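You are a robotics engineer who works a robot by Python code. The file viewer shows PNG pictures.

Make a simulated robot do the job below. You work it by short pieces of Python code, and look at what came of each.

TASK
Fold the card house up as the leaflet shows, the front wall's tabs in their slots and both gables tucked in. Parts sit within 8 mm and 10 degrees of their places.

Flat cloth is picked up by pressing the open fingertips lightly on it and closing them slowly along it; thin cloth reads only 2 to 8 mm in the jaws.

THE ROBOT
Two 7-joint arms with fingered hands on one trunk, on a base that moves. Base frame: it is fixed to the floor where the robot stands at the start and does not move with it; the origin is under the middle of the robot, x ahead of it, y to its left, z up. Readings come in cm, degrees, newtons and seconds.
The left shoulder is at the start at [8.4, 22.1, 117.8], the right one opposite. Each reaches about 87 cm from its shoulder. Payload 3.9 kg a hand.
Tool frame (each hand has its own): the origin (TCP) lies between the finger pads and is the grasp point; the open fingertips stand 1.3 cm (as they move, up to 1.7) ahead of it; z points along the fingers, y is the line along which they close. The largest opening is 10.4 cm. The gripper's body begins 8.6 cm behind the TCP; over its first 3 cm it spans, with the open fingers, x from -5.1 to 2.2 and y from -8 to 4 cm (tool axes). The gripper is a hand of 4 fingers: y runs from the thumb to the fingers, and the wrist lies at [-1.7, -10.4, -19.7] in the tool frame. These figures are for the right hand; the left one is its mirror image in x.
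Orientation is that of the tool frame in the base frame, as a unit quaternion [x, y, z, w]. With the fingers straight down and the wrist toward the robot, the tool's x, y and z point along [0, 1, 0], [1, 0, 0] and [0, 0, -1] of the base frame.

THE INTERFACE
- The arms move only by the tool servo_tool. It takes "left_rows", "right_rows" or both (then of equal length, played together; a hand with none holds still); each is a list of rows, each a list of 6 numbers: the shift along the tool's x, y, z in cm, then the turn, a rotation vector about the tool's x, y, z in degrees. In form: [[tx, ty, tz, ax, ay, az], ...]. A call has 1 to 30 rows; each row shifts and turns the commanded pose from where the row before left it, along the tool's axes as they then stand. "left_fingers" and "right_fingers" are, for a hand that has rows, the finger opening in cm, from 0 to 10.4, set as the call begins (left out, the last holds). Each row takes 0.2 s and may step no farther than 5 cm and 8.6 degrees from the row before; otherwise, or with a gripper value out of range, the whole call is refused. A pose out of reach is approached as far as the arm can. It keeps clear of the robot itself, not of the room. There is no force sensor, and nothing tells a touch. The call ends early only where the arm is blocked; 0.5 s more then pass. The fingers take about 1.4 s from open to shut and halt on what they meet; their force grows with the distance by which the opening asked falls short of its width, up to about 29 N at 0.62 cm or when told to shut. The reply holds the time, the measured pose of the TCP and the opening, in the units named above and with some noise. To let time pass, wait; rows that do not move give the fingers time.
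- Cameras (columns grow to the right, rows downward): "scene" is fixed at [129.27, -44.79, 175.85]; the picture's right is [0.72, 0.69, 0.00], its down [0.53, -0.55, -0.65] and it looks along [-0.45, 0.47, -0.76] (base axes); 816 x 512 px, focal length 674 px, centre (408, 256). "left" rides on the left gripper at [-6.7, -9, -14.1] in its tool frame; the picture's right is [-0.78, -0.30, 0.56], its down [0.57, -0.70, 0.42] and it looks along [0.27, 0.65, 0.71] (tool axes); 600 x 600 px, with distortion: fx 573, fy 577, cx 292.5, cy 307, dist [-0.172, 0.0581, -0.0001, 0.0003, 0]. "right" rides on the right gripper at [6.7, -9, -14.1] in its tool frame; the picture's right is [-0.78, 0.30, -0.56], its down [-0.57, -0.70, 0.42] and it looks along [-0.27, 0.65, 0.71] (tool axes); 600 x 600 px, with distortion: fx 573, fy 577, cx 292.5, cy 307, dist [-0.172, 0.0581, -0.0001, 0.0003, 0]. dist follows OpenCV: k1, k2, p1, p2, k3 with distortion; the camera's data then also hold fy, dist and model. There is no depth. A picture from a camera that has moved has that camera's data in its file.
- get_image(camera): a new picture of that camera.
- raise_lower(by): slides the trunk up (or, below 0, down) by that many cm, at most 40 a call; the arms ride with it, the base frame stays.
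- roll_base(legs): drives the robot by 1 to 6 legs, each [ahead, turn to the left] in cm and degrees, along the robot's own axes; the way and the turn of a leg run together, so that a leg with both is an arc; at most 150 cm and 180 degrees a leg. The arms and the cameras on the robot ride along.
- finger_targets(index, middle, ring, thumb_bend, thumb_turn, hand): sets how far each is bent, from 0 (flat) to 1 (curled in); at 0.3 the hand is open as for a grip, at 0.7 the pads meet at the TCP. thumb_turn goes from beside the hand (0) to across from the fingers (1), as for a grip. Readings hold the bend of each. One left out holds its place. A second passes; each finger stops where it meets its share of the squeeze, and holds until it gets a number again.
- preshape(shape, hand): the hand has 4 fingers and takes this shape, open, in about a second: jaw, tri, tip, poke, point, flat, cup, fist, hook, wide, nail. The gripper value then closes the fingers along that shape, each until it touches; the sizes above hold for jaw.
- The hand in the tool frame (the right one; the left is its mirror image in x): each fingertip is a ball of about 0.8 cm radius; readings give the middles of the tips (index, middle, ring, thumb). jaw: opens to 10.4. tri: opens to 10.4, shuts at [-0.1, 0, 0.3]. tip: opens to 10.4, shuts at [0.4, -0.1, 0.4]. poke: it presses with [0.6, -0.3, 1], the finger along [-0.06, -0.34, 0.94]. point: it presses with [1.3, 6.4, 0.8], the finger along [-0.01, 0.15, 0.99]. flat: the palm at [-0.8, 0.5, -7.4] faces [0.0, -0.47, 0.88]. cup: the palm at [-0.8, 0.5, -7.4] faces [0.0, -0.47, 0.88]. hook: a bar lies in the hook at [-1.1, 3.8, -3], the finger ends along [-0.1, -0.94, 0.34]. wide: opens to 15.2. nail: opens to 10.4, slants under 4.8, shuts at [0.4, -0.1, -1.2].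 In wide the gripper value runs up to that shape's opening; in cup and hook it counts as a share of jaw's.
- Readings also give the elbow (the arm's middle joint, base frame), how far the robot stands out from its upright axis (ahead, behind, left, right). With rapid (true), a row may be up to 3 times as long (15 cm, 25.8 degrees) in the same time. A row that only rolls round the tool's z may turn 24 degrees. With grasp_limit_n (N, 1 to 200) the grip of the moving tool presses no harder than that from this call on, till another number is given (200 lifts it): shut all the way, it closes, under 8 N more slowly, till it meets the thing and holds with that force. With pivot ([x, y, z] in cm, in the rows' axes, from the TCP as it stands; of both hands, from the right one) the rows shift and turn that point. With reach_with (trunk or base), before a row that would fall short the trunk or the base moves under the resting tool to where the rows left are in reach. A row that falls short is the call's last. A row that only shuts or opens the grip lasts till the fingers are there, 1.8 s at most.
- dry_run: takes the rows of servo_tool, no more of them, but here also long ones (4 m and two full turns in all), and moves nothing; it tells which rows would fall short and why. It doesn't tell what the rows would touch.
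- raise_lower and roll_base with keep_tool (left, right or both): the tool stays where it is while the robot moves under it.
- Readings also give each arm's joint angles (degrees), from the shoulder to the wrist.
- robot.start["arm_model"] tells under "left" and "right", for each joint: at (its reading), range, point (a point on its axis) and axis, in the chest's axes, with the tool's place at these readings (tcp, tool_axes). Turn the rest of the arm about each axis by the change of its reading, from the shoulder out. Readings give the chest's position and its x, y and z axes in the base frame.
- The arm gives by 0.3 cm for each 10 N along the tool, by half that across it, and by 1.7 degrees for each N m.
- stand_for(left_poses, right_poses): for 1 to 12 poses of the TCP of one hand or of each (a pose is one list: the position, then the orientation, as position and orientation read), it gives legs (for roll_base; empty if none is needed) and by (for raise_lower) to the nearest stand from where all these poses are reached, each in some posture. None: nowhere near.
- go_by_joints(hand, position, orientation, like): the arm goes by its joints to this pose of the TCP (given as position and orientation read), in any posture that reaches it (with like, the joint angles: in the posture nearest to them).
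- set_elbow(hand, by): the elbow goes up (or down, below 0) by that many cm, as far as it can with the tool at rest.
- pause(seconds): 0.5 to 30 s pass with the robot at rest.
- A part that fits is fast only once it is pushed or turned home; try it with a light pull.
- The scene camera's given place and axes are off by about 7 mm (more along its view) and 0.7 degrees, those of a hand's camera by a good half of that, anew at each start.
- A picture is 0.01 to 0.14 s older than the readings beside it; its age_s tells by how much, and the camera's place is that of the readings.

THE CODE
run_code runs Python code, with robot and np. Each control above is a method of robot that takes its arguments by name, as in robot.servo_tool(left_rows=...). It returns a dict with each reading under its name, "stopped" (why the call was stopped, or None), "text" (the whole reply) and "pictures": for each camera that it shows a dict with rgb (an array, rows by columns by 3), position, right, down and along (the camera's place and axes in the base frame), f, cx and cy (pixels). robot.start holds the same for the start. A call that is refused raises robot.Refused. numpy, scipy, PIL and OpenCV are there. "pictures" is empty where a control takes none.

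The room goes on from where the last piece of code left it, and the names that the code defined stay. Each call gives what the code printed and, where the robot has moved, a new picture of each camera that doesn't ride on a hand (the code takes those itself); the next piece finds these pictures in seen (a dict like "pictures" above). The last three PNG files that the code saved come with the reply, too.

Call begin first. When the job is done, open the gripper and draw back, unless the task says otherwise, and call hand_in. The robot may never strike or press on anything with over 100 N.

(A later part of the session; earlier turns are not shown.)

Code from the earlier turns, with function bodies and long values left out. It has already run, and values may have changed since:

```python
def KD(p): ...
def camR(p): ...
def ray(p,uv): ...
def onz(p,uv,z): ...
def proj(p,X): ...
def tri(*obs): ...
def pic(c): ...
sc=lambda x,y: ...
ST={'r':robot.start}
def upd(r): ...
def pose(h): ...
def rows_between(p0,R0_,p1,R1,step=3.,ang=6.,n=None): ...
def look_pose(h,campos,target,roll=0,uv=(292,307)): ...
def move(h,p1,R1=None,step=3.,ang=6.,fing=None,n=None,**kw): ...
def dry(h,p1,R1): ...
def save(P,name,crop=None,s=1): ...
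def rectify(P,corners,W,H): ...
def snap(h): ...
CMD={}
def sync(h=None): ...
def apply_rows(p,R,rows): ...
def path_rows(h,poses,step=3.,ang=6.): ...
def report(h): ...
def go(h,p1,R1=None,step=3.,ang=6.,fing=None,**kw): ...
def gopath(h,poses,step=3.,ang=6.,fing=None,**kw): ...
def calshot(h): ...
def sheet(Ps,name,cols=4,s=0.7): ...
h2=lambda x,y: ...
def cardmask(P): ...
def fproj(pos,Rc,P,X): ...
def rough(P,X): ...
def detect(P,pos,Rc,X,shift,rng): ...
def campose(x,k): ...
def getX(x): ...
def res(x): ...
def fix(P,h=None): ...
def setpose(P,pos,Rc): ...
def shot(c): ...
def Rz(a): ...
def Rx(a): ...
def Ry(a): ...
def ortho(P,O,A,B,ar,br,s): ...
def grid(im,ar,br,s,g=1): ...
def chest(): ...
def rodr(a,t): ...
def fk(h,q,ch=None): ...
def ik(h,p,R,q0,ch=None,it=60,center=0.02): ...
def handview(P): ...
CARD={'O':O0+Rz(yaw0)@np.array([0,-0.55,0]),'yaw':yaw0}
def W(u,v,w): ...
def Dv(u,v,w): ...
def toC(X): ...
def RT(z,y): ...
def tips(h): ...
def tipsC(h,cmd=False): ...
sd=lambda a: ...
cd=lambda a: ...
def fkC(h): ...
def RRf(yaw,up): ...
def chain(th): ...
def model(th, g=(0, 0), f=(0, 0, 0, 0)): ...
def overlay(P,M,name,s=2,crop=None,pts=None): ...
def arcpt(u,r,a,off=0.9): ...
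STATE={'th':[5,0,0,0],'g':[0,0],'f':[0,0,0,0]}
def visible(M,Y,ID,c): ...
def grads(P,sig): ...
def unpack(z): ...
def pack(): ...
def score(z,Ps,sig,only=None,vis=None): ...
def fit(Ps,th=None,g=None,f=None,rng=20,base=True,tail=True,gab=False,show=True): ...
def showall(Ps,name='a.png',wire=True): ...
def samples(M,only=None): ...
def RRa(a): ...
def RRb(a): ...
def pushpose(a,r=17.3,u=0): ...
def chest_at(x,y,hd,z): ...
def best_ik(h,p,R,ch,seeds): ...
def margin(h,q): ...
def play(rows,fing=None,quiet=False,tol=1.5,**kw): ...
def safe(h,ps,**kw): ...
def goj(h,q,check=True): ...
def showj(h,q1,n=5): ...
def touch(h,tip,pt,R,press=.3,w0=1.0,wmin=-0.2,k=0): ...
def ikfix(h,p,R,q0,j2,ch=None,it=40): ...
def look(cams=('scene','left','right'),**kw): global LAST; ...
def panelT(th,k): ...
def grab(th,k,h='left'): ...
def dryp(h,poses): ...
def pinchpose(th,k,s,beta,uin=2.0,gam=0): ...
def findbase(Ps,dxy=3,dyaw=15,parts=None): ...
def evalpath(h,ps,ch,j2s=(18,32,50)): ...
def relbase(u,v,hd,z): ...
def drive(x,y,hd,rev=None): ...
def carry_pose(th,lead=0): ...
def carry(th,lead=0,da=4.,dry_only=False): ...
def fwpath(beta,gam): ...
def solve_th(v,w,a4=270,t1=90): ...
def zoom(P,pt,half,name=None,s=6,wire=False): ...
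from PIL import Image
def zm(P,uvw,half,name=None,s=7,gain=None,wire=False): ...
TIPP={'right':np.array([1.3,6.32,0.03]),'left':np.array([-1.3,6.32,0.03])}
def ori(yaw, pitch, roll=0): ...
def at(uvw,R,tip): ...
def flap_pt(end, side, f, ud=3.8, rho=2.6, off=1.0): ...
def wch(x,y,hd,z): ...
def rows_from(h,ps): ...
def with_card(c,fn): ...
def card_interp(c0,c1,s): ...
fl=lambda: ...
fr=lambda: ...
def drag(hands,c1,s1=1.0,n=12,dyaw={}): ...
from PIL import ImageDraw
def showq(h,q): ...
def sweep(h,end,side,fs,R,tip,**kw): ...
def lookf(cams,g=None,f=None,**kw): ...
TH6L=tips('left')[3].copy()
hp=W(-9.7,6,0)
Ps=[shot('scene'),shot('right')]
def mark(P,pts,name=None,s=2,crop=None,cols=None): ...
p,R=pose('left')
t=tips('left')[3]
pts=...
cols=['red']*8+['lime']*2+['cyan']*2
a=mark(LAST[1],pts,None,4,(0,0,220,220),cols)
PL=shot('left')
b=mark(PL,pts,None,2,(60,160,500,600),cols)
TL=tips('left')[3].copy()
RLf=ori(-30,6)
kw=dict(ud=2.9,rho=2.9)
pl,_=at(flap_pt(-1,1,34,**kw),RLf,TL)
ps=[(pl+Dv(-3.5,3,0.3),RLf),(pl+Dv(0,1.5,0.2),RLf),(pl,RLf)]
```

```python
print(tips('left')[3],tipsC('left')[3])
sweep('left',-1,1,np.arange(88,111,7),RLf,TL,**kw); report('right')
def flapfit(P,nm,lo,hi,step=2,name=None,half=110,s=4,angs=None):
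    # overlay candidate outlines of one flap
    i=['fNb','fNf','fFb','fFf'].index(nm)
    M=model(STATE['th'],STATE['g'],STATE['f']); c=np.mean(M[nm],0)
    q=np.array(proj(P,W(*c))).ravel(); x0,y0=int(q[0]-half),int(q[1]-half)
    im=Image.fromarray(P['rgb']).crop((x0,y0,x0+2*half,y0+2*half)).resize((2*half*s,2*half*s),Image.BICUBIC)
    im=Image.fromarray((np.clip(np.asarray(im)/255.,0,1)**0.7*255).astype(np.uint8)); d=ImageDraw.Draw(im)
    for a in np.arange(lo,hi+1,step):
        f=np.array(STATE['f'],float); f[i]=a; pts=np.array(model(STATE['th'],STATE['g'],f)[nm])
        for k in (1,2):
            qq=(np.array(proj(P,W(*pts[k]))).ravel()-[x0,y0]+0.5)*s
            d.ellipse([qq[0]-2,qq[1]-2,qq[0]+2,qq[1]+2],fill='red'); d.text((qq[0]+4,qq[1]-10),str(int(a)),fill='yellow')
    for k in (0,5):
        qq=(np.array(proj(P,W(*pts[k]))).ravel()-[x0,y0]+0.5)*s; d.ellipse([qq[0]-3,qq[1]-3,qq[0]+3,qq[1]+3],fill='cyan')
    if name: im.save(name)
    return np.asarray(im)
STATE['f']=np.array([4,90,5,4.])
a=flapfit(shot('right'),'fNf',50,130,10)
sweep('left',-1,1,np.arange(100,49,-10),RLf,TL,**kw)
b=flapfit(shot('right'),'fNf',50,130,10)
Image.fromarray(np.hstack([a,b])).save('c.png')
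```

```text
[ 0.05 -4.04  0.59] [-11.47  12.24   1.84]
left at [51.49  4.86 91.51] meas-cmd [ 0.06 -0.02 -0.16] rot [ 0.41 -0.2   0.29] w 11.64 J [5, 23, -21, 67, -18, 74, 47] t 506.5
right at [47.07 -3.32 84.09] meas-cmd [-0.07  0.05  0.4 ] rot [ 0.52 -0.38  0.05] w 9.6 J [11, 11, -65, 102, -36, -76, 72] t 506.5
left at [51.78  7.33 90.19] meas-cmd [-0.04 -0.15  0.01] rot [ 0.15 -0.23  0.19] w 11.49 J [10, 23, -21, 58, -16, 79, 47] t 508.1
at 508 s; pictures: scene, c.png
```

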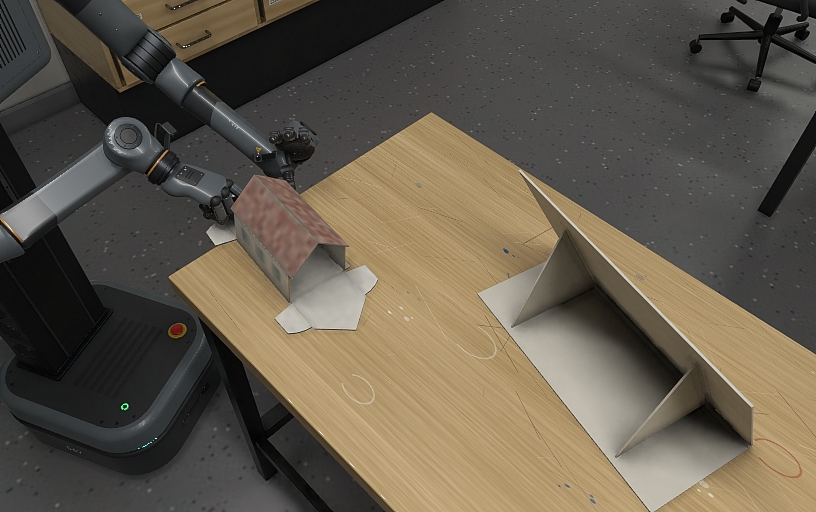

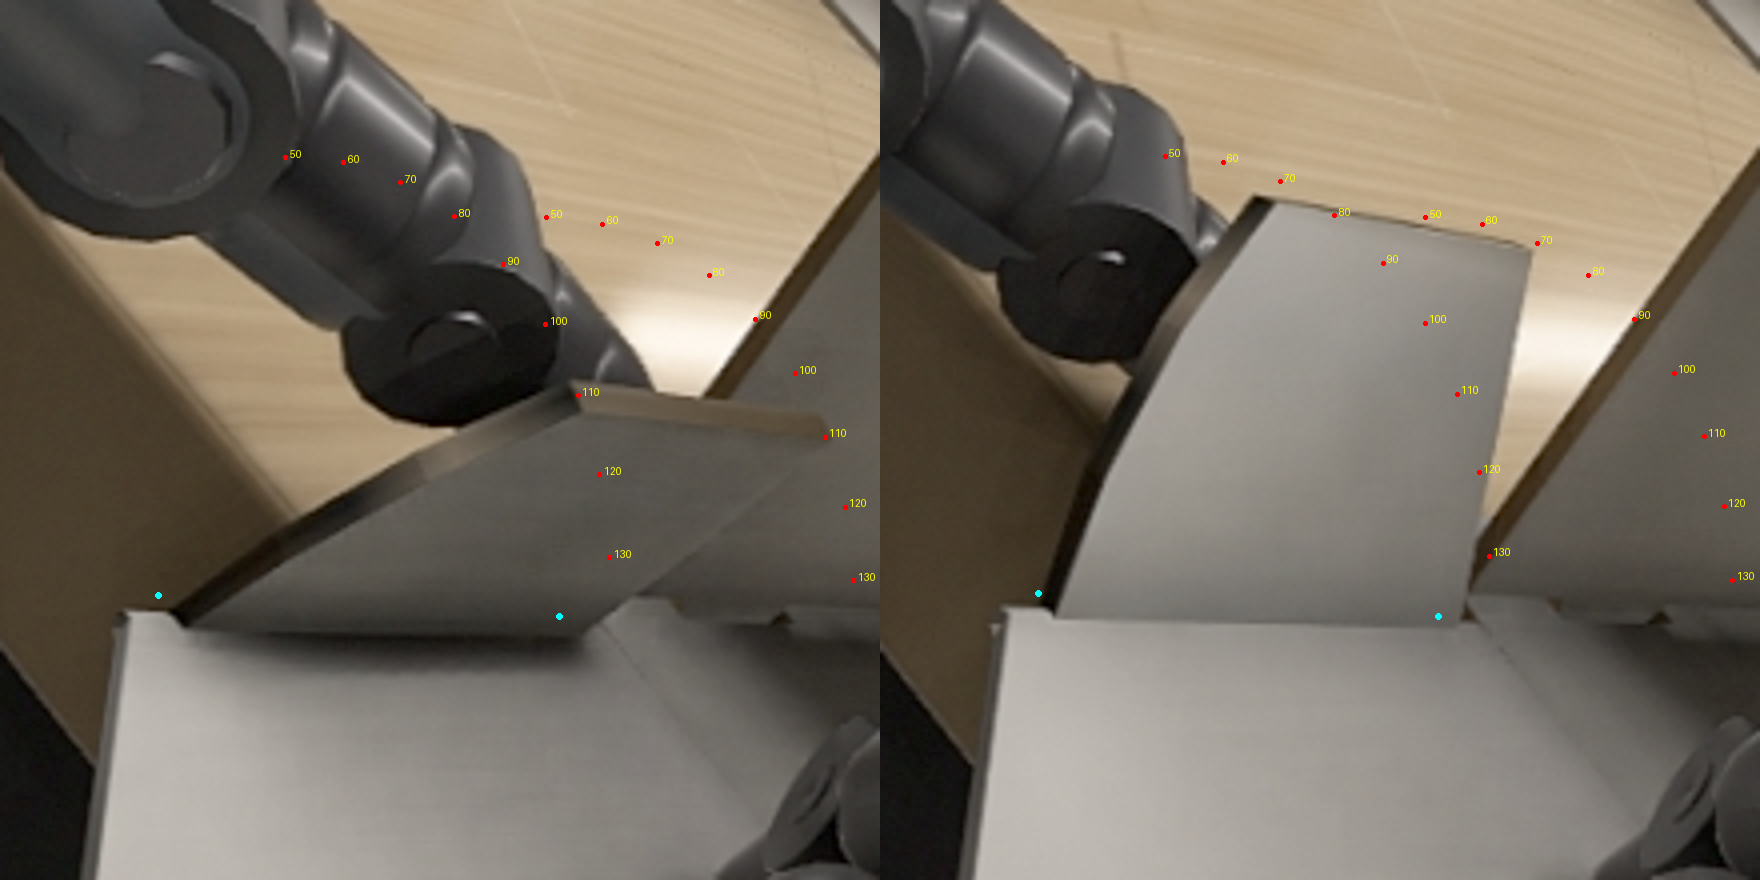

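```python
print(ST['r']['left_bend'],tips('left')[3])
STATE['f']=np.array([4,67,5,4.])
p,R=CMD['left']; gopath('left',[(p+Dv(-4,3,0.3),R),(p+Dv(-10,8,6),R)],quiet=True)
p,R=CMD['right']; gopath('right',[(p+Dv(0,0,0.6),R),(p+Dv(-1.5,0,4),R)],step=0.8,quiet=True)
ch=chest()
RHL=ori(-10,75); RRf=ori(33,3); TR=np.array([0,-2.4,0.4])
print(evalpath('left',[at((-9.7,4.5,0.5),RHL,TIPP['left'])],ch))
print(evalpath('right',[at(flap_pt(-1,-1,f,ud=3.2,rho=2.8),RRf,TR) for f in (-15,110)],ch))
pr,_=at(flap_pt(-1,-1,-15,ud=3.2,rho=2.8),RRf,TR)
ps=[(CMD['right'][0]+Dv(-8,-7,2),ori(30,60)),(pr+Dv(-11,-6,4),RRf),(pr+Dv(-6,-3,-0.3),RRf),(pr,RRf),at(flap_pt(-1,-1,110,ud=3.2,rho=2.8),RRf,TR)]
print(dryp('right',ps))
```

```text
[0.07, 0.05, 0.1, 0.32, 1.0] [ 0.03 -3.9   0.56]
(34, [-10, 18, -4, 110, -129, 57, 136], [-10, 18, -4, 110, -129, 57, 136])
(23, [15, 18, -81, 85, 72, 92, -67], [14, 18, -76, 93, 72, 85, -73])
right hand would fall short: row 7, 8, 9, 10, 11, 12, 13, 14, 15, 16, 17, 18, 19, 20, 21, 22, 23, 24, 25, 26, 27, 28, 29, 30 (row 7: joint 6, 7 at its end (1 is at the shoulder); short by 0.4 cm and 4.0 degrees; another posture of the arm reaches the last pose; with reach_with the robot looks for a place from which the rows are in reach)
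right fingertips at the last pose, as now bent (base frame): [[49.3, -4.4, 97.0], [44.9, -9.0, 90.3], [45.2, -11.0, 90.0], [46.6, -5.1, 93.8]]
at 511 s; pictures: scene
```

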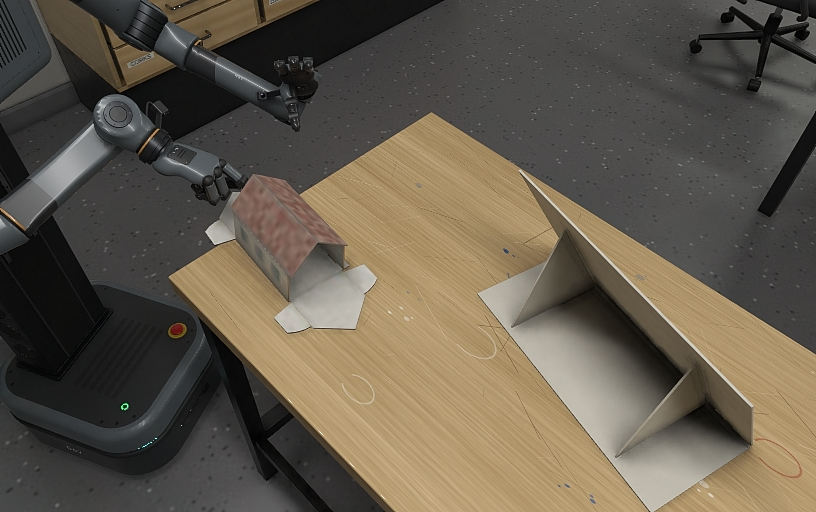

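```python
def alljs(h,ps,ch,j2s=(18,28,40),n=14):
    out=[]; rng=np.random.default_rng(0); lim=np.array(robot.start['arm_model'][h]['range'])
    for j2 in j2s:
        for k in range(n):
            q0=np.array([rng.uniform(-20,40),j2,rng.uniform(-90,10),rng.uniform(60,125),rng.uniform(-140,140),rng.choice([-60,60]),rng.uniform(-140,140)])
            qs=[];q=q0;ok=True
            for p,R in ps:
                q,e=ikfix(h,p,R,q,j2,ch)[:2]
                if e>0.1: ok=False;break
                qs.append(q.copy())
            if not ok: continue
            m=min(np.min(np.minimum(q-lim[:,0],lim[:,1]-q)) for q in qs)
            if m>3 and not any(np.abs(qs[0]-o[1]).max()<3 for o in out): out.append((m,qs[0],qs[-1]))
    out.sort(key=lambda o:-o[0])
    return [(round(m),np.round(a).astype(int).tolist(),np.round(b).astype(int).tolist()) for m,a,b in out]
RRf=ori(28,6)
for z in (122,114):
    ch=(np.array([8.22,-28.33,z]),Rz(23.5))
    print(z)
    for o in alljs('left',[at((-9.7,4.5,0.5),RHL,TIPP['left'])],ch): print('  L',o)
    for o in alljs('right',[at(flap_pt(-1,-1,f,ud=3.2,rho=2.8),RRf,TR) for f in (-15,110)],ch): print('  R',o)
report('left'); report('right')
```

```text
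122
  L (33, [-10, 18, -3, 111, -129, 58, 137], [-10, 18, -3, 111, -129, 58, 137])
  L (28, [-8, 28, -8, 111, -126, 52, 144], [-8, 28, -8, 111, -126, 52, 144])
  L (20, [-4, 40, -15, 110, -122, 44, 152], [-4, 40, -15, 110, -122, 44, 152])
  L (19, [-11, 18, -18, 125, 32, -59, -21], [-11, 18, -18, 125, 32, -59, -21])
  L (18, [-10, 28, -22, 126, 33, -53, -13], [-10, 28, -22, 126, 33, -53, -13])
  L (18, [-6, 40, -29, 126, 32, -45, -1], [-6, 40, -29, 126, 32, -45, -1])
  R (12, [26, 18, -90, 89, 87, 103, -75], [23, 18, -83, 96, 84, 95, -81])
114
  L (24, [-5, 18, 1, 120, -131, 70, 146], [-5, 18, 1, 120, -131, 70, 146])
  L (19, [-4, 28, -3, 120, -127, 64, 153], [-4, 28, -3, 120, -127, 64, 153])
  L (12, [-2, 40, -8, 120, -123, 56, 160], [-2, 40, -8, 120, -123, 56, 160])
  L (10, [-7, 18, -15, 134, 32, -71, -15], [-7, 18, -15, 134, 32, -71, -15])
  L (9, [-6, 28, -18, 135, 34, -65, -7], [-6, 28, -18, 135, 34, -65, -7])
  L (9, [-3, 40, -22, 135, 36, -58, 2], [-3, 40, -22, 135, 36, -58, 2])
  R (34, [7, 18, -64, 85, -113, -80, 118], [15, 18, -68, 90, -104, -81, 110])
  R (33, [3, 18, -68, 106, 67, 76, -81], [9, 18, -69, 111, 75, 76, -90])
left at [43.26 16.66 96.02] meas-cmd [ 0.15 -0.2  -0.16] rot [ 0.25 -0.08  0.12] w 11.49 J [0, 36, -11, 69, -14, 83, 57] t 511.3
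right at [45.7  -3.17 87.68] meas-cmd [ 0.05 -0.02 -0.01] rot [0.05 0.19 0.09] w 0.0 J [11, 9, -66, 107, -35, -82, 68] t 511.3
at 511 s; pictures: none, as the robot has not moved
```

```python
p,R=CMD['right']
ps=[(p+np.array([-2,-3,8]),R),(np.array([48,-26,108.]),ori(40,65))]
print(dryp('right',ps)); safe('right',ps)
upd(robot.raise_lower(by=-6)); sync(); ch=chest(); print(ch[0])
RRf=ori(38,6)
for o in alljs('right',[at(flap_pt(-1,-1,f,ud=3.2,rho=2.8),RRf,TR) for f in (-15,110)],ch): print('  R',o)
stg=(np.array([48,-22,106.]),ori(35,10))
L_=alljs('right',[stg],ch)
for o in L_: print('  S',o)
report('right'); report('left')
```

```text
right hand would fall short: row 12, 13, 14, 15, 16 (row 12: the arm would meet the robot's body; short by 0.5 cm and 0.0 degrees; the last pose is in reach with the trunk moved by 15.0 cm; with reach_with the robot looks for a place from which the rows are in reach)
right fingertips at the last pose, as now bent (base frame): [[52.2, -21.9, 110.8], [46.0, -28.5, 112.9], [46.6, -30.3, 113.2], [48.5, -23.6, 111.7]]
Traceback (most recent call last):
  File "code115", line 3, in <module>
    print(dryp('right',ps)); safe('right',ps)
                             ~~~~^^^^^^^^^^^^
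  File "code34", line 23, in safe
    if not t.startswith('every'): raise RuntimeError(t[:400])
                                  ^^^^^^^^^^^^^^^^^^^^^^^^^^^
RuntimeError: right hand would fall short: row 12, 13, 14, 15, 16 (row 12: the arm would meet the robot's body; short by 0.5 cm and 0.0 degrees; the last pose is in reach with the trunk moved by 15.0 cm; with reach_with the robot looks for a place from which the rows are in reach)
right fingertips at the last pose, as now bent (base frame): [[52.2, -21.9, 110.8], [46.0, -28.5, 112.9], [46.6, -30.3, 113.2], [48.
at 511 s; pictures: scene
```

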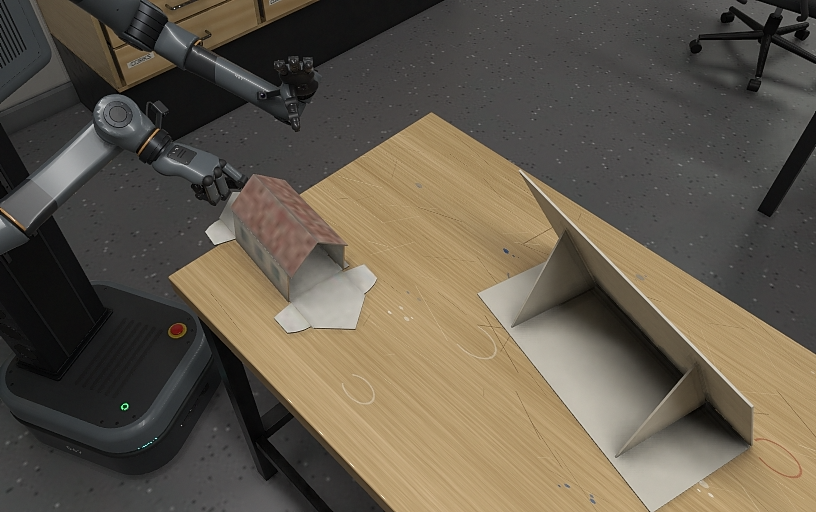

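```python
p,R=CMD['right']
ps=[(p+np.array([-1,-1,7]),R),(np.array([48,-14,102.]),ori(42,55))]
safe('right',ps)
upd(robot.raise_lower(by=-7)); sync(); ch=chest(); print(ch[0])
RRf=ori(38,6)
for o in alljs('right',[at(flap_pt(-1,-1,f,ud=3.2,rho=2.8),RRf,TR) for f in (-15,110)],ch): print('  R',o)
pr,_=at(flap_pt(-1,-1,-15,ud=3.2,rho=2.8),RRf,TR)
ps=[(np.array([45,-16,95.]),ori(40,25)),(pr+Dv(-6,-5,1),RRf),(pr+Dv(-4,-2,-0.3),RRf),(pr,RRf),at(flap_pt(-1,-1,110,ud=3.2,rho=2.8),RRf,TR)]
print(dryp('right',ps))
report('right'); report('left')
```

```text
right at [ 47.99 -14.04 101.86] meas-cmd [-0.01 -0.04 -0.14] rot [0.05 0.12 0.11] w 0.0 J [3, 35, -61, 142, -42, -73, 61] t 514.0
[  8.21 -28.29 115.66]
  R (33, [-4, 18, -51, 88, -131, -64, 134], [1, 18, -54, 92, -123, -62, 125])
  R (32, [-6, 18, -60, 105, 55, 62, -66], [-2, 18, -61, 112, 64, 59, -76])
  R (31, [12, 28, -76, 108, 75, 79, -75], [19, 28, -76, 113, 82, 79, -82])
  R (27, [21, 28, -80, 86, -99, -87, 124], [29, 28, -84, 91, -91, -88, 117])
  R (5, [47, 28, -105, 108, 101, 110, -76], [53, 28, -103, 113, 106, 109, -80])
every row is in reach
right fingertips at the last pose, as now bent (base frame): [[49.6, -4.2, 96.8], [45.3, -9.3, 90.5], [45.7, -11.2, 90.2], [46.8, -5.2, 93.8]]
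right at [ 47.99 -14.17  95.  ] meas-cmd [0. 0. 0.] rot [0. 0. 0.] w 0.0 J [4, 35, -61, 142, -42, -74, 61] t 515.4
left at [43.08 16.83 89.25] meas-cmd [0. 0. 0.] rot [0. 0. 0.] w 11.49 J [0, 36, -11, 70, -14, 83, 58] t 515.4
at 515 s; pictures: scene
```

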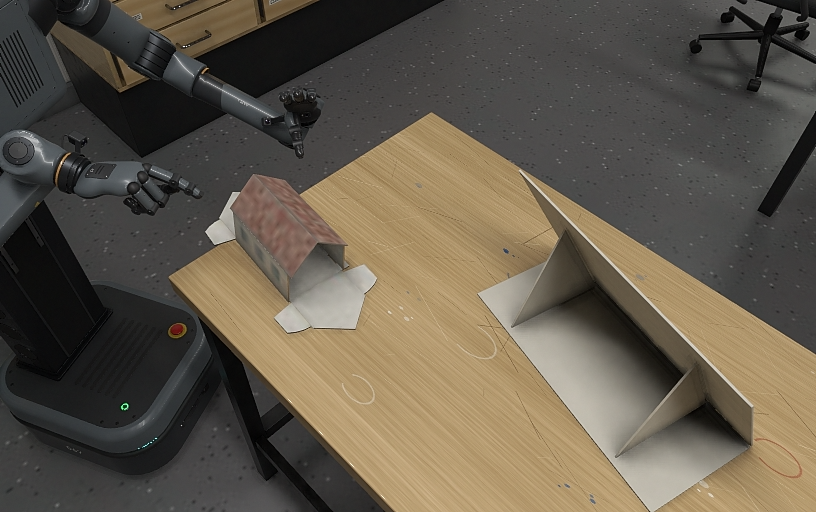

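```python
upd(robot.preshape(shape='jaw',hand='right')); play({'right':[[0]*6]*7},{'right':2.0},quiet=True,grasp_limit_n=25)
upd(robot.preshape(shape='point',hand='left')); play({'left':[[0]*6]*5},quiet=True,grasp_limit_n=25)
print(tips('right'),tips('left'))
TR=tips('right')[3].copy(); RRf=ori(38,0)
kw=dict(ud=3.0,rho=3.1)
pr,_=at(flap_pt(-1,-1,-12,**kw),RRf,TR)
safe('right',[(np.array([45,-16,94.]),ori(40,25)),(pr+Dv(-6,-6,1),RRf),(pr+Dv(-4,-3,-0.3),RRf)])
ph,_=at((-9.7,4.5,0.5),RHL,TIPP['left'])
ps=[(CMD['left'][0]+Dv(-1,-1,5),ori(-18,40)),(ph+Dv(-4,2,9),RHL),(ph+Dv(-1,0,2.5),RHL)]
print(dryp('left',ps))
```

```text
[[ 0.87  1.69  0.42]
 [-1.1   1.84  0.39]
 [-3.2   1.82  0.  ]
 [ 0.02 -1.97  0.36]] [[-1.29  6.23  0.04]
 [ 1.08 -0.7  -5.58]
 [ 3.02 -0.98 -6.03]
 [-1.8   3.01 -2.58]]
right at [ 44.9  -10.84  84.96] meas-cmd [ 0.01  0.16 -0.27] rot [-0.11 -0.03 -0.08] w 1.96 J [7, 26, -71, 84, -119, -86, 129] t 525.5
every row is in reach
left fingertips at the last pose, as now bent (base frame): [[51.3, -1.6, 88.4], [44.4, 3.3, 92.0], [44.6, 5.2, 92.4], [47.6, -0.9, 90.0]]
at 525 s; pictures: scene
```

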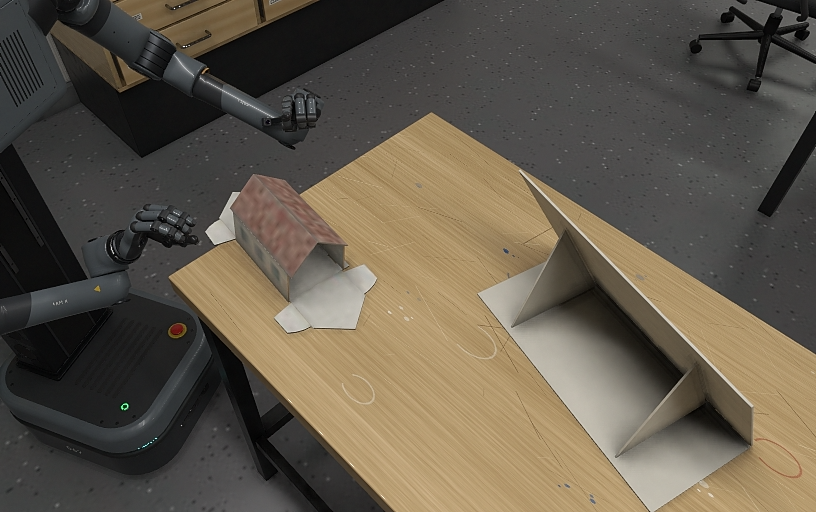

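```python
safe('left',ps)
lookf(('scene','left','right'))
```

```text
left at [46.14  1.59 86.89] meas-cmd [ 0.05 -0.02  0.2 ] rot [-0.04  0.02  0.09] w 0.0 J [-6, 22, 1, 122, -129, 70, 149] t 530.0
FIT O [61.13 -7.62 85.3 ] yaw -8.0 th [95.8 44.  80.6 50.8] cum [ 95.8 139.8 220.5 271.2] g [-0.  1.] f [ 2. 65.  3.  4.] tip [11.54 -0.01] score 268
at 530 s; pictures: scene, a.png, b.png
```

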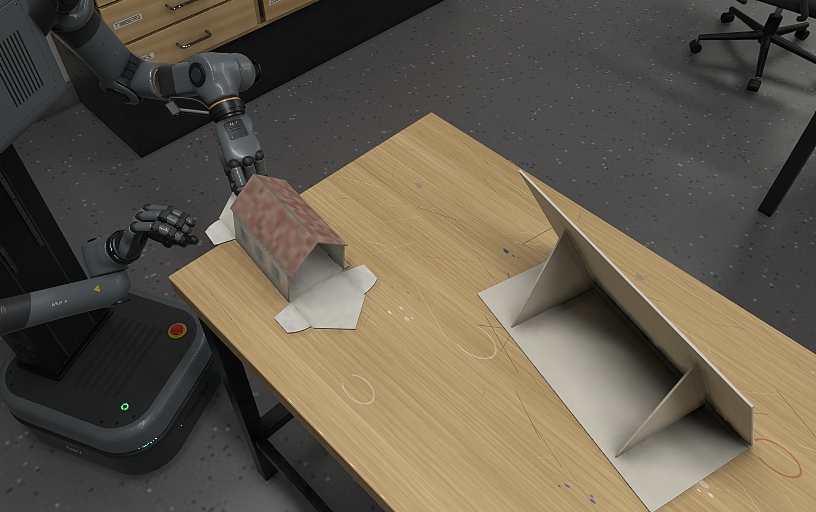

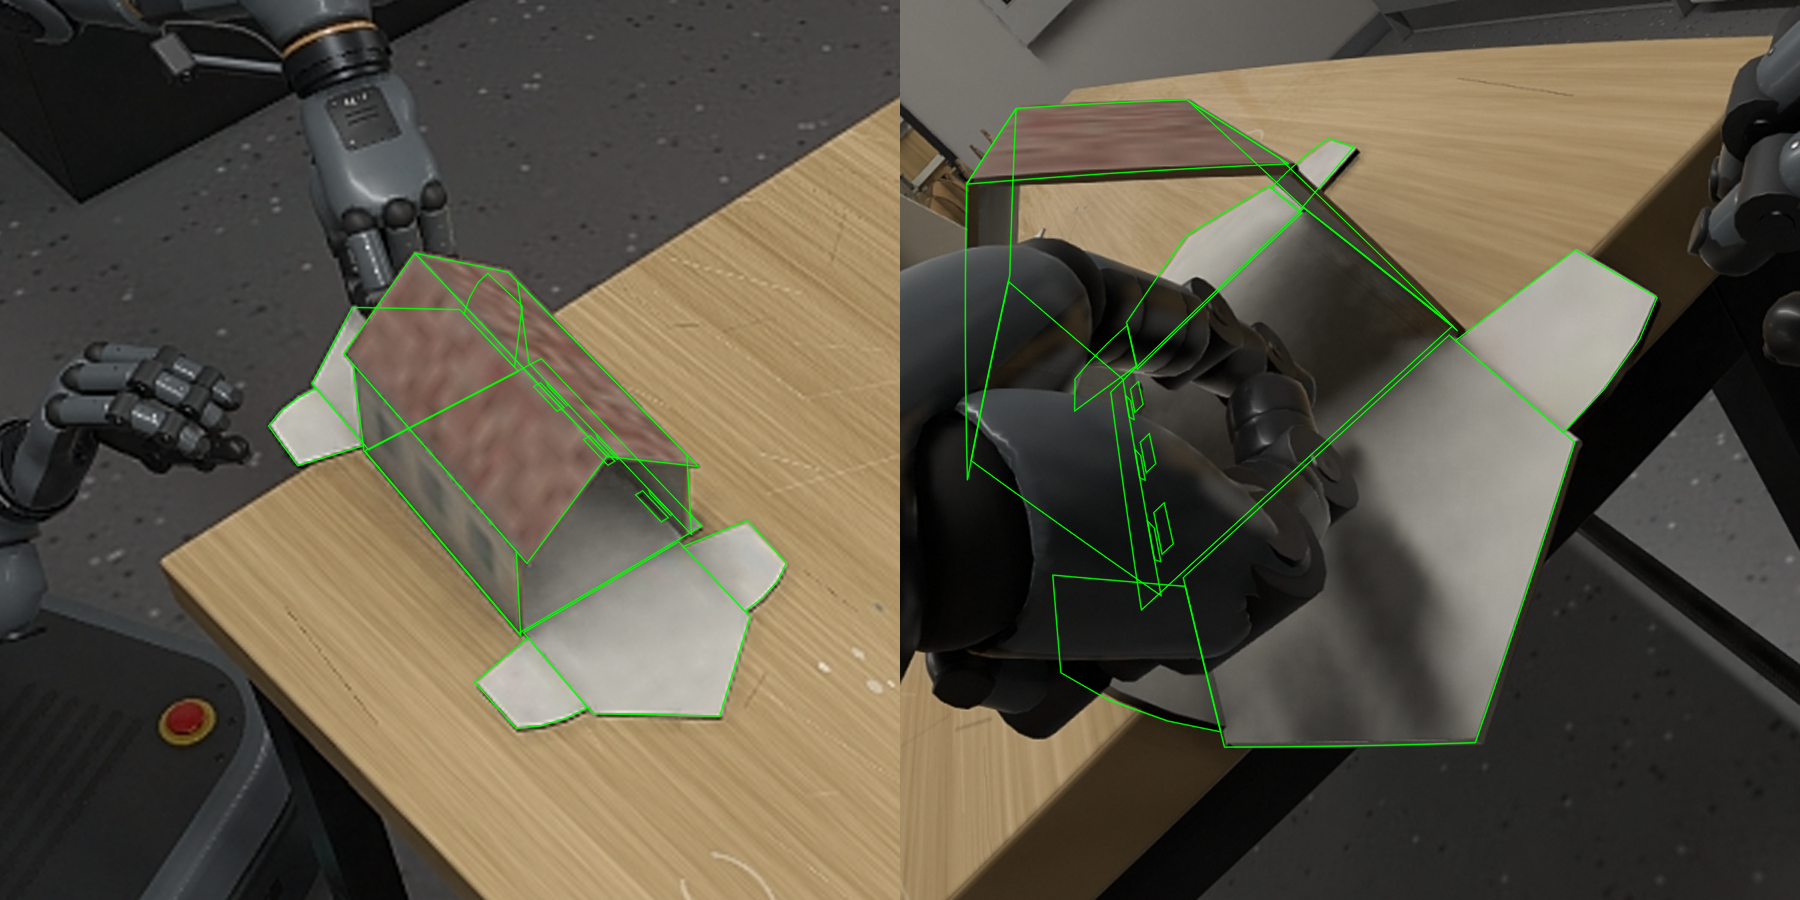

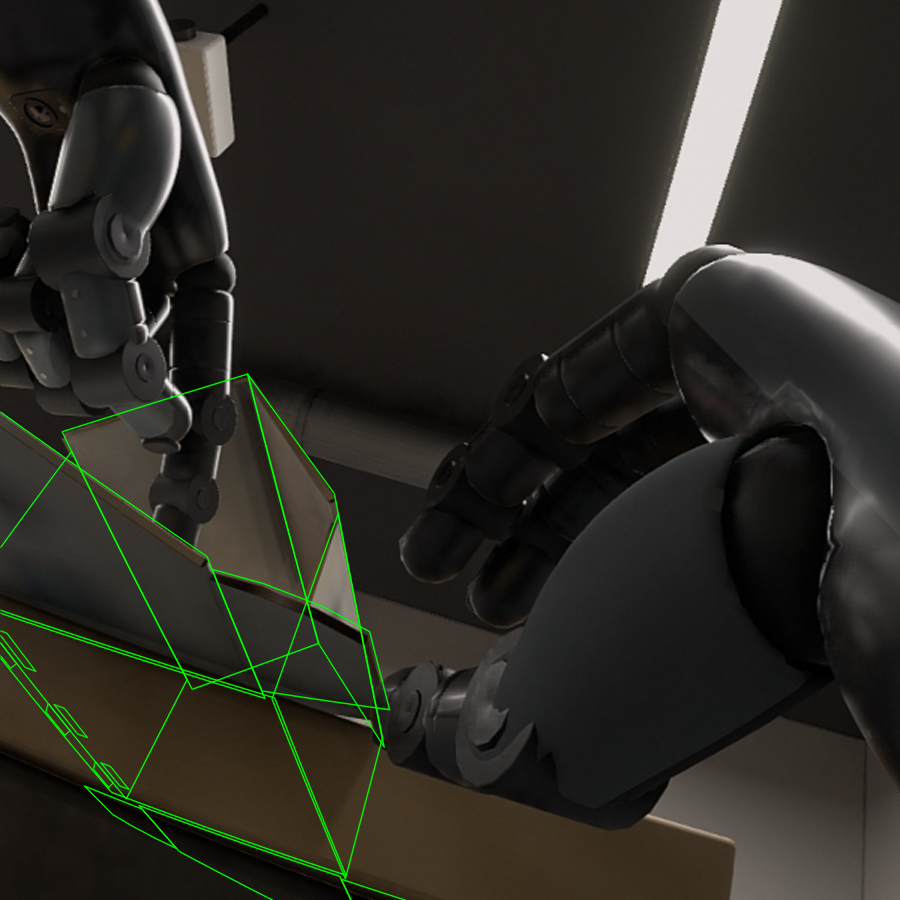

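```python
touch('left',TIPP['left'],(-9.6,4.5),RHL,0.5,1.0); report('left')
kw=dict(ud=3.0,rho=3.0)
pr,_=at(flap_pt(-1,-1,-12,**kw),RRf,TR)
gopath('right',[(pr+Dv(-2,-1,-0.1),RRf),(pr,RRf)],step=1.2,quiet=True); print(tipsC('right'))
sweep('right',-1,-1,np.arange(-4,61,8),RRf,TR,**kw); report('left')
lookf(('scene','left'),f=[58,65,3,4])
```

```text
['1.00:1.12', '0.85:1.02', '0.70:0.84', '0.55:0.74', '0.40:0.62', '0.25:0.48', '0.10:0.65'] [-1.32  6.37 -0.1 ]
left at [46.78  1.14 84.15] meas-cmd [-0.09 -0.19  0.36] rot [-0.1  -0.48 -0.08] w 0.0 J [-7, 20, -1, 119, -130, 66, 146] t 534.7
[[-12.04  -1.73   1.77]
 [-10.87  -3.31   1.92]
 [ -9.89  -5.21   1.91]
 [-11.57  -2.45  -1.89]]
right at [49.   -8.31 89.19] meas-cmd [-0.1   0.   -0.06] rot [-0.25  0.05  0.14] w 1.93 J [12, 26, -67, 88, -114, -79, 126] t 538.2
left at [46.79  1.26 84.13] meas-cmd [-0.08 -0.07  0.34] rot [-0.22 -0.69  0.  ] w 9.6 J [-7, 20, -1, 119, -130, 65, 145] t 538.2
FIT O [61.11 -7.63 85.3 ] yaw -8.0 th [95.8 43.1 81.2 50.8] cum [ 95.8 138.9 220.2 271. ] g [0. 1.] f [58. 65.  4.  4.] tip [11.52  0.1 ] score 204
at 538 s; pictures: scene, a.png
```

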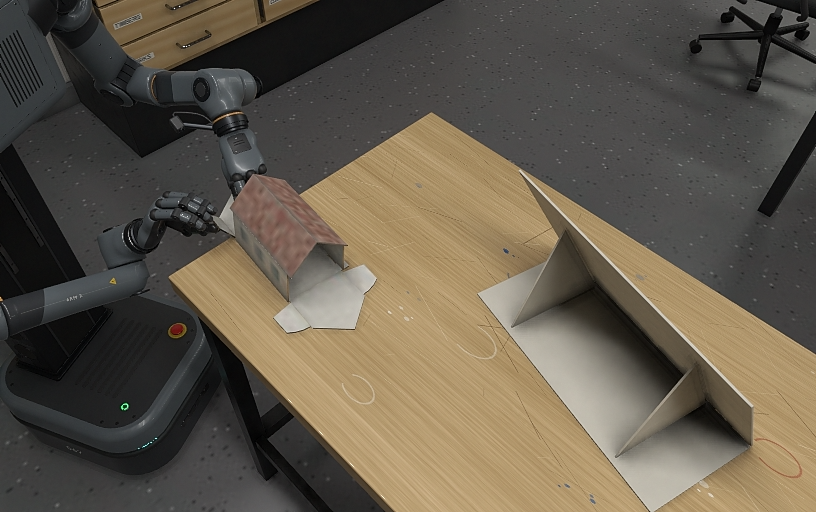

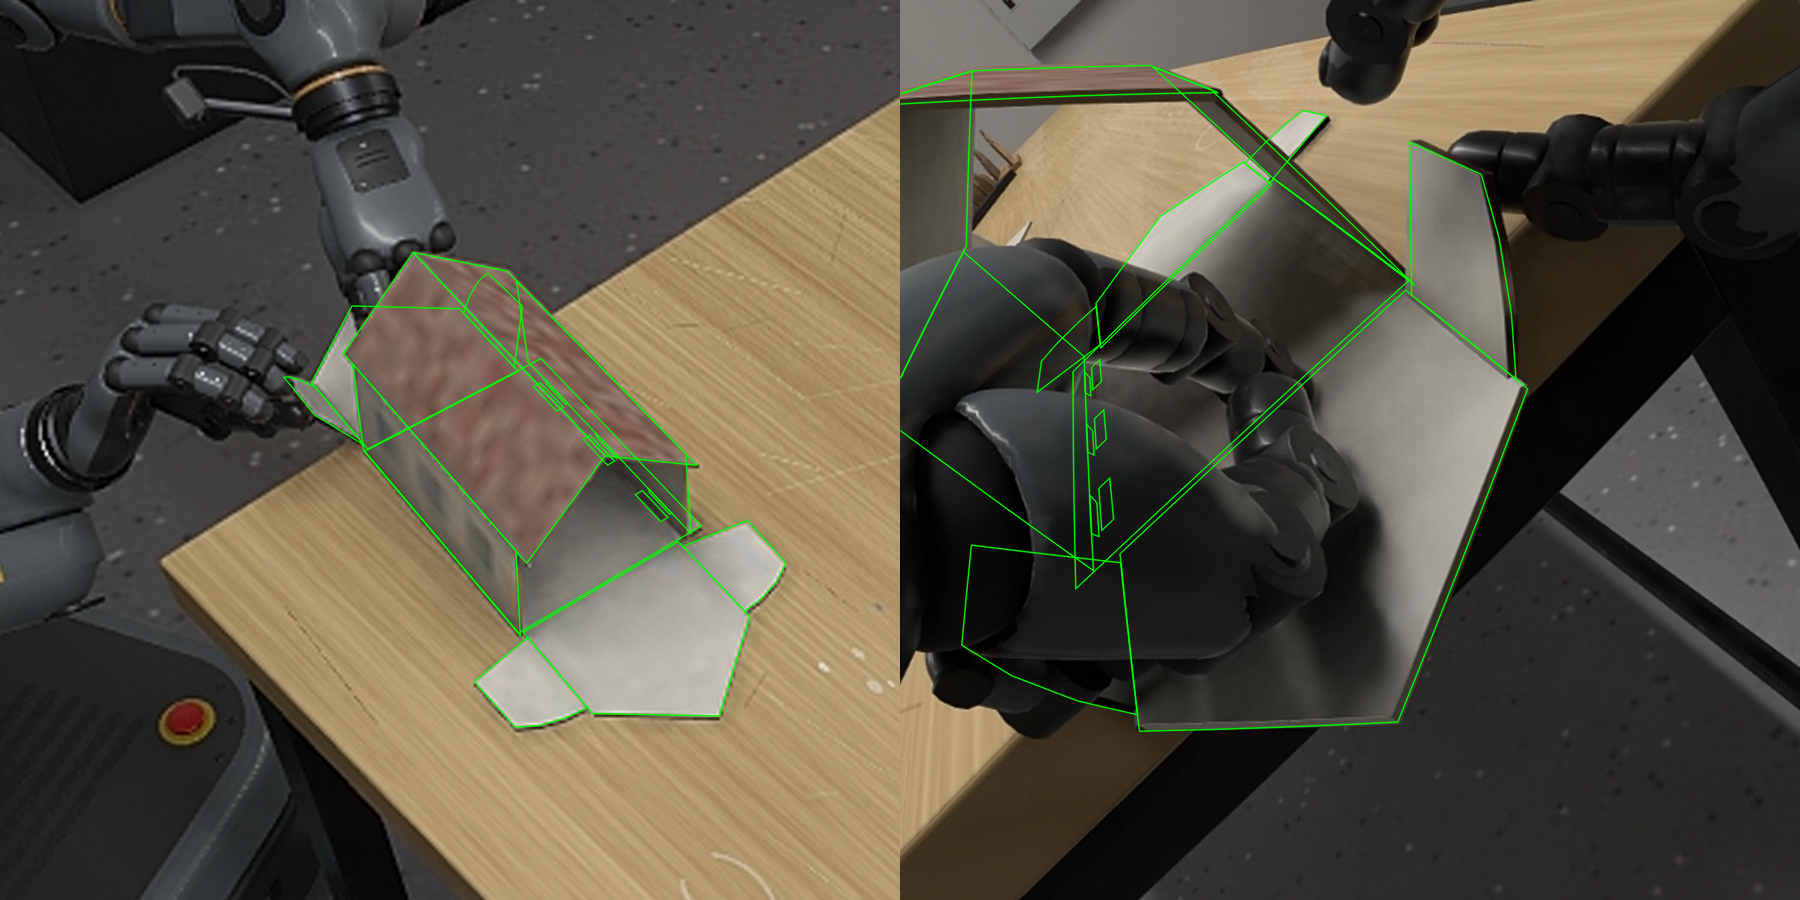

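```python
sweep('right',-1,-1,np.arange(68,109,8),RRf,TR,**kw); report('left')
STATE['f']=np.array([95,65,4,4.])
a=flapfit(shot('left'),'fNb',50,130,10)
sweep('right',-1,-1,np.arange(100,49,-10),RRf,TR,**kw)
b=flapfit(shot('left'),'fNb',50,130,10)
Image.fromarray(np.hstack([a,b])).save('c.png')
```

```text
right at [49.34 -6.04 90.23] meas-cmd [-0.06 -0.04 -0.08] rot [-0.18  0.01 -0.04] w 2.02 J [14, 23, -66, 87, -114, -77, 124] t 540.5
left at [46.79  1.26 84.11] meas-cmd [-0.08 -0.07  0.32] rot [-0.22 -0.69  0.  ] w 9.6 J [-7, 20, -1, 119, -130, 65, 145] t 540.5
right at [49.05 -8.64 88.72] meas-cmd [ 0.02  0.01 -0.09] rot [-0.22 -0.06  0.03] w 2.14 J [12, 26, -67, 88, -115, -80, 127] t 542.3
at 542 s; pictures: scene, c.png
```

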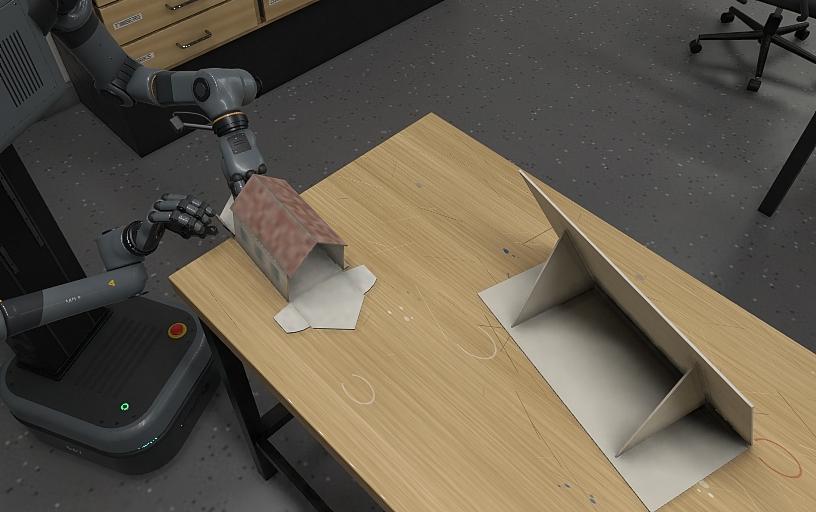

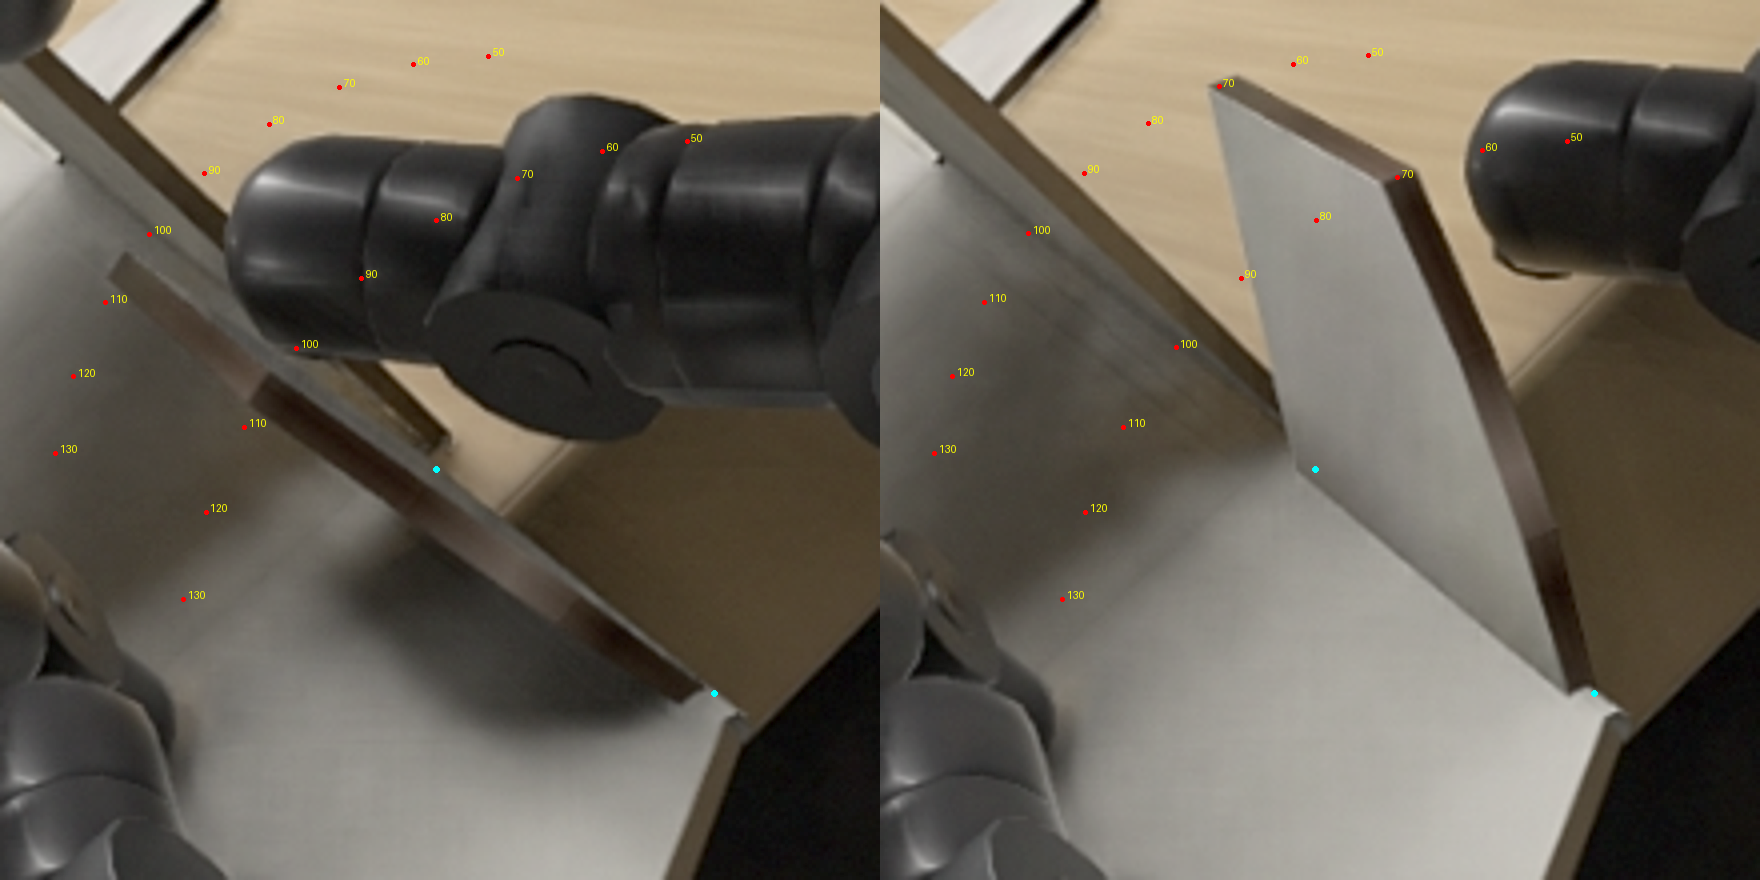

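```python
STATE['f']=np.array([69,66,4,4.])
p,R=CMD['right']
safe('right',[(p+Dv(-4,-4,0.5),R),(np.array([45,-16,94.]),ori(40,25))])
p,R=CMD['left']; gopath('left',[(p+Dv(0,0,0.6),R),(p+Dv(-0.6,0,2.0),R)],step=0.8,quiet=True)
upd(robot.preshape(shape='point',hand='right'))
p,R=CMD['left']; gopath('left',[(p+Dv(-3,0,3),R)],quiet=True)
upd(robot.raise_lower(by=7)); sync(); ch=chest(); print(ch[0])
C0=dict(CARD); C2={'O':np.array([70,-6,85.3]),'yaw':-15.0}; C3={'O':np.array([65,-6.0,85.3]),'yaw':-92.0}
fr=lambda y: (lambda: at((12.8,5.5,0.5),ori(y,79),TIPP['right']))
fl=lambda u,y: (lambda: at((u,5.0,0.5),ori(y,77),TIPP['left']))
print(alljs('right',[with_card(C0,fr(75)),with_card(C2,fr(80)),with_card(card_interp(C2,C3,0.5),fr(90)),with_card(C3,fr(110))],ch))
print(alljs('left',[with_card(C0,fl(-9.7,-5)),with_card(C2,fl(-9.7,0))],ch))
print(alljs('left',[with_card(C2,fl(-17,10)),with_card(card_interp(C2,C3,0.5),fl(-17,45)),with_card(C3,fl(-17,85))],ch))
report('left');report('right')
```

```text
right at [ 44.91 -15.85  93.91] meas-cmd [-0.09  0.15 -0.09] rot [-0.09  0.4   0.01] w 2.15 J [-3, 45, -67, 128, -92, -65, 102] t 544.2
[  8.25 -28.42 122.63]
[(31, [28, 18, -21, 83, 43, -56, -21], [-2, 18, -28, 113, -15, -64, 42]), (30, [31, 28, -32, 84, 49, -48, -13], [2, 28, -34, 114, -12, -65, 52])]
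[(26, [-12, 18, -4, 114, -136, 57, 146], [8, 18, -6, 94, -134, 56, 144]), (18, [-9, 28, -9, 114, -134, 52, 154], [11, 28, -14, 93, -128, 50, 151]), (18, [-13, 18, -21, 126, 23, -58, -13], [7, 18, -20, 107, 31, -57, -13]), (18, [-10, 28, -25, 126, 24, -53, -4], [10, 28, -27, 108, 33, -52, -4]), (18, [-6, 40, -32, 126, 23, -47, 9], [15, 40, -37, 109, 34, -44, 8]), (8, [-5, 40, -16, 114, -131, 45, 164], [16, 40, -25, 93, -122, 42, 161])]
[(23, [-9, 18, -19, 121, 19, -57, -5], [24, 18, -16, 84, 34, -52, -12]), (23, [-6, 28, -24, 121, 19, -52, 5], [26, 28, -27, 85, 39, -46, -3]), (23, [-3, 40, -31, 121, 18, -46, 18], [32, 40, -42, 86, 43, -37, 11]), (19, [-8, 18, -2, 111, -141, 56, 153], [25, 18, -2, 69, -133, 51, 142]), (10, [-5, 28, -7, 110, -138, 51, 162], [27, 28, -15, 68, -124, 44, 149])]
left at [43.29  1.72 95.72] meas-cmd [0. 0. 0.] rot [0. 0. 0.] w 9.6 J [-9, 23, 5, 128, -126, 73, 150] t 549.0
right at [ 44.96 -15.88 100.87] meas-cmd [0. 0. 0.] rot [0. 0. 0.] w 9.6 J [-4, 45, -66, 127, -93, -64, 103] t 549.0
at 549 s; pictures: scene
```

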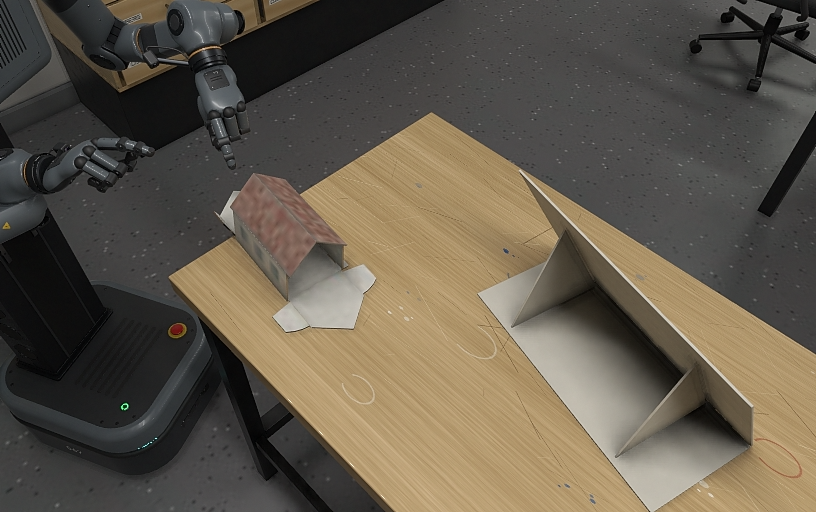

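```python
RR_=ori(85,80); RL=ori(-5,76)
pr,_=at((13.5,5.5,0.5),RR_,TIPP['right'])
safe('right',[(np.array([56,-20,105.]),ori(55,50)),(pr+Dv(-4,-8,19),RR_),(pr+Dv(1,0,14),RR_),(pr+Dv(0,0,2),RR_)])
ph,_=at((-9.7,4.5,0.5),RL,TIPP['left'])
safe('left',[(ph+Dv(-1.5,0,4),RL),(ph+Dv(-0.3,0,1),RL)])
touch('left',TIPP['left'],(-9.7,4.5),RL,0.15,1.0); touch('right',TIPP['right'],(13.5,5.5),RR_,0.15,1.0)
C2={'O':np.array([70.5,-6,85.3]),'yaw':-14.0}
drag(['left','right'],C2,1.0,14)
lookf(('scene','left'))
```

```text
right at [ 75.03 -10.47  86.85] meas-cmd [-0.08 -0.05  0.12] rot [ 0.27 -0.06  0.17] w 9.6 J [72, 51, -89, 80, 110, -21, -27] t 554.6
left at [46.09  0.82 85.6 ] meas-cmd [-0.05 -0.04  0.3 ] rot [ 0.1   0.17 -0.36] w 9.6 J [-12, 18, -4, 117, -136, 58, 146] t 556.0
['1.00:1.24'] [-1.31  6.24  0.  ]
['1.00:1.14', '0.85:1.11'] [ 1.32  6.23 -0.04]
left at [56.75  3.8  84.8 ] meas-cmd [-0.04 -0.14 -0.  ] rot [ 0.08  0.14 -0.19] w 9.6 J [9, 16, -4, 92, -131, 58, 138] t 561.1
right at [ 84.14 -10.07  85.22] meas-cmd [0.01 0.17 0.14] rot [ 0.32 -0.16  0.39] w 9.6 J [67, 30, -69, 37, 116, -37, -49] t 561.1
FIT O [70.21 -6.7  85.3 ] yaw -14.4 th [96.5 41.1 80.6 54.4] cum [ 96.5 137.6 218.2 272.6] g [-1.  7.] f [70. 69. -5.  4.] tip [11.46  0.42] score 51
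at 561 s; pictures: scene, a.png
```

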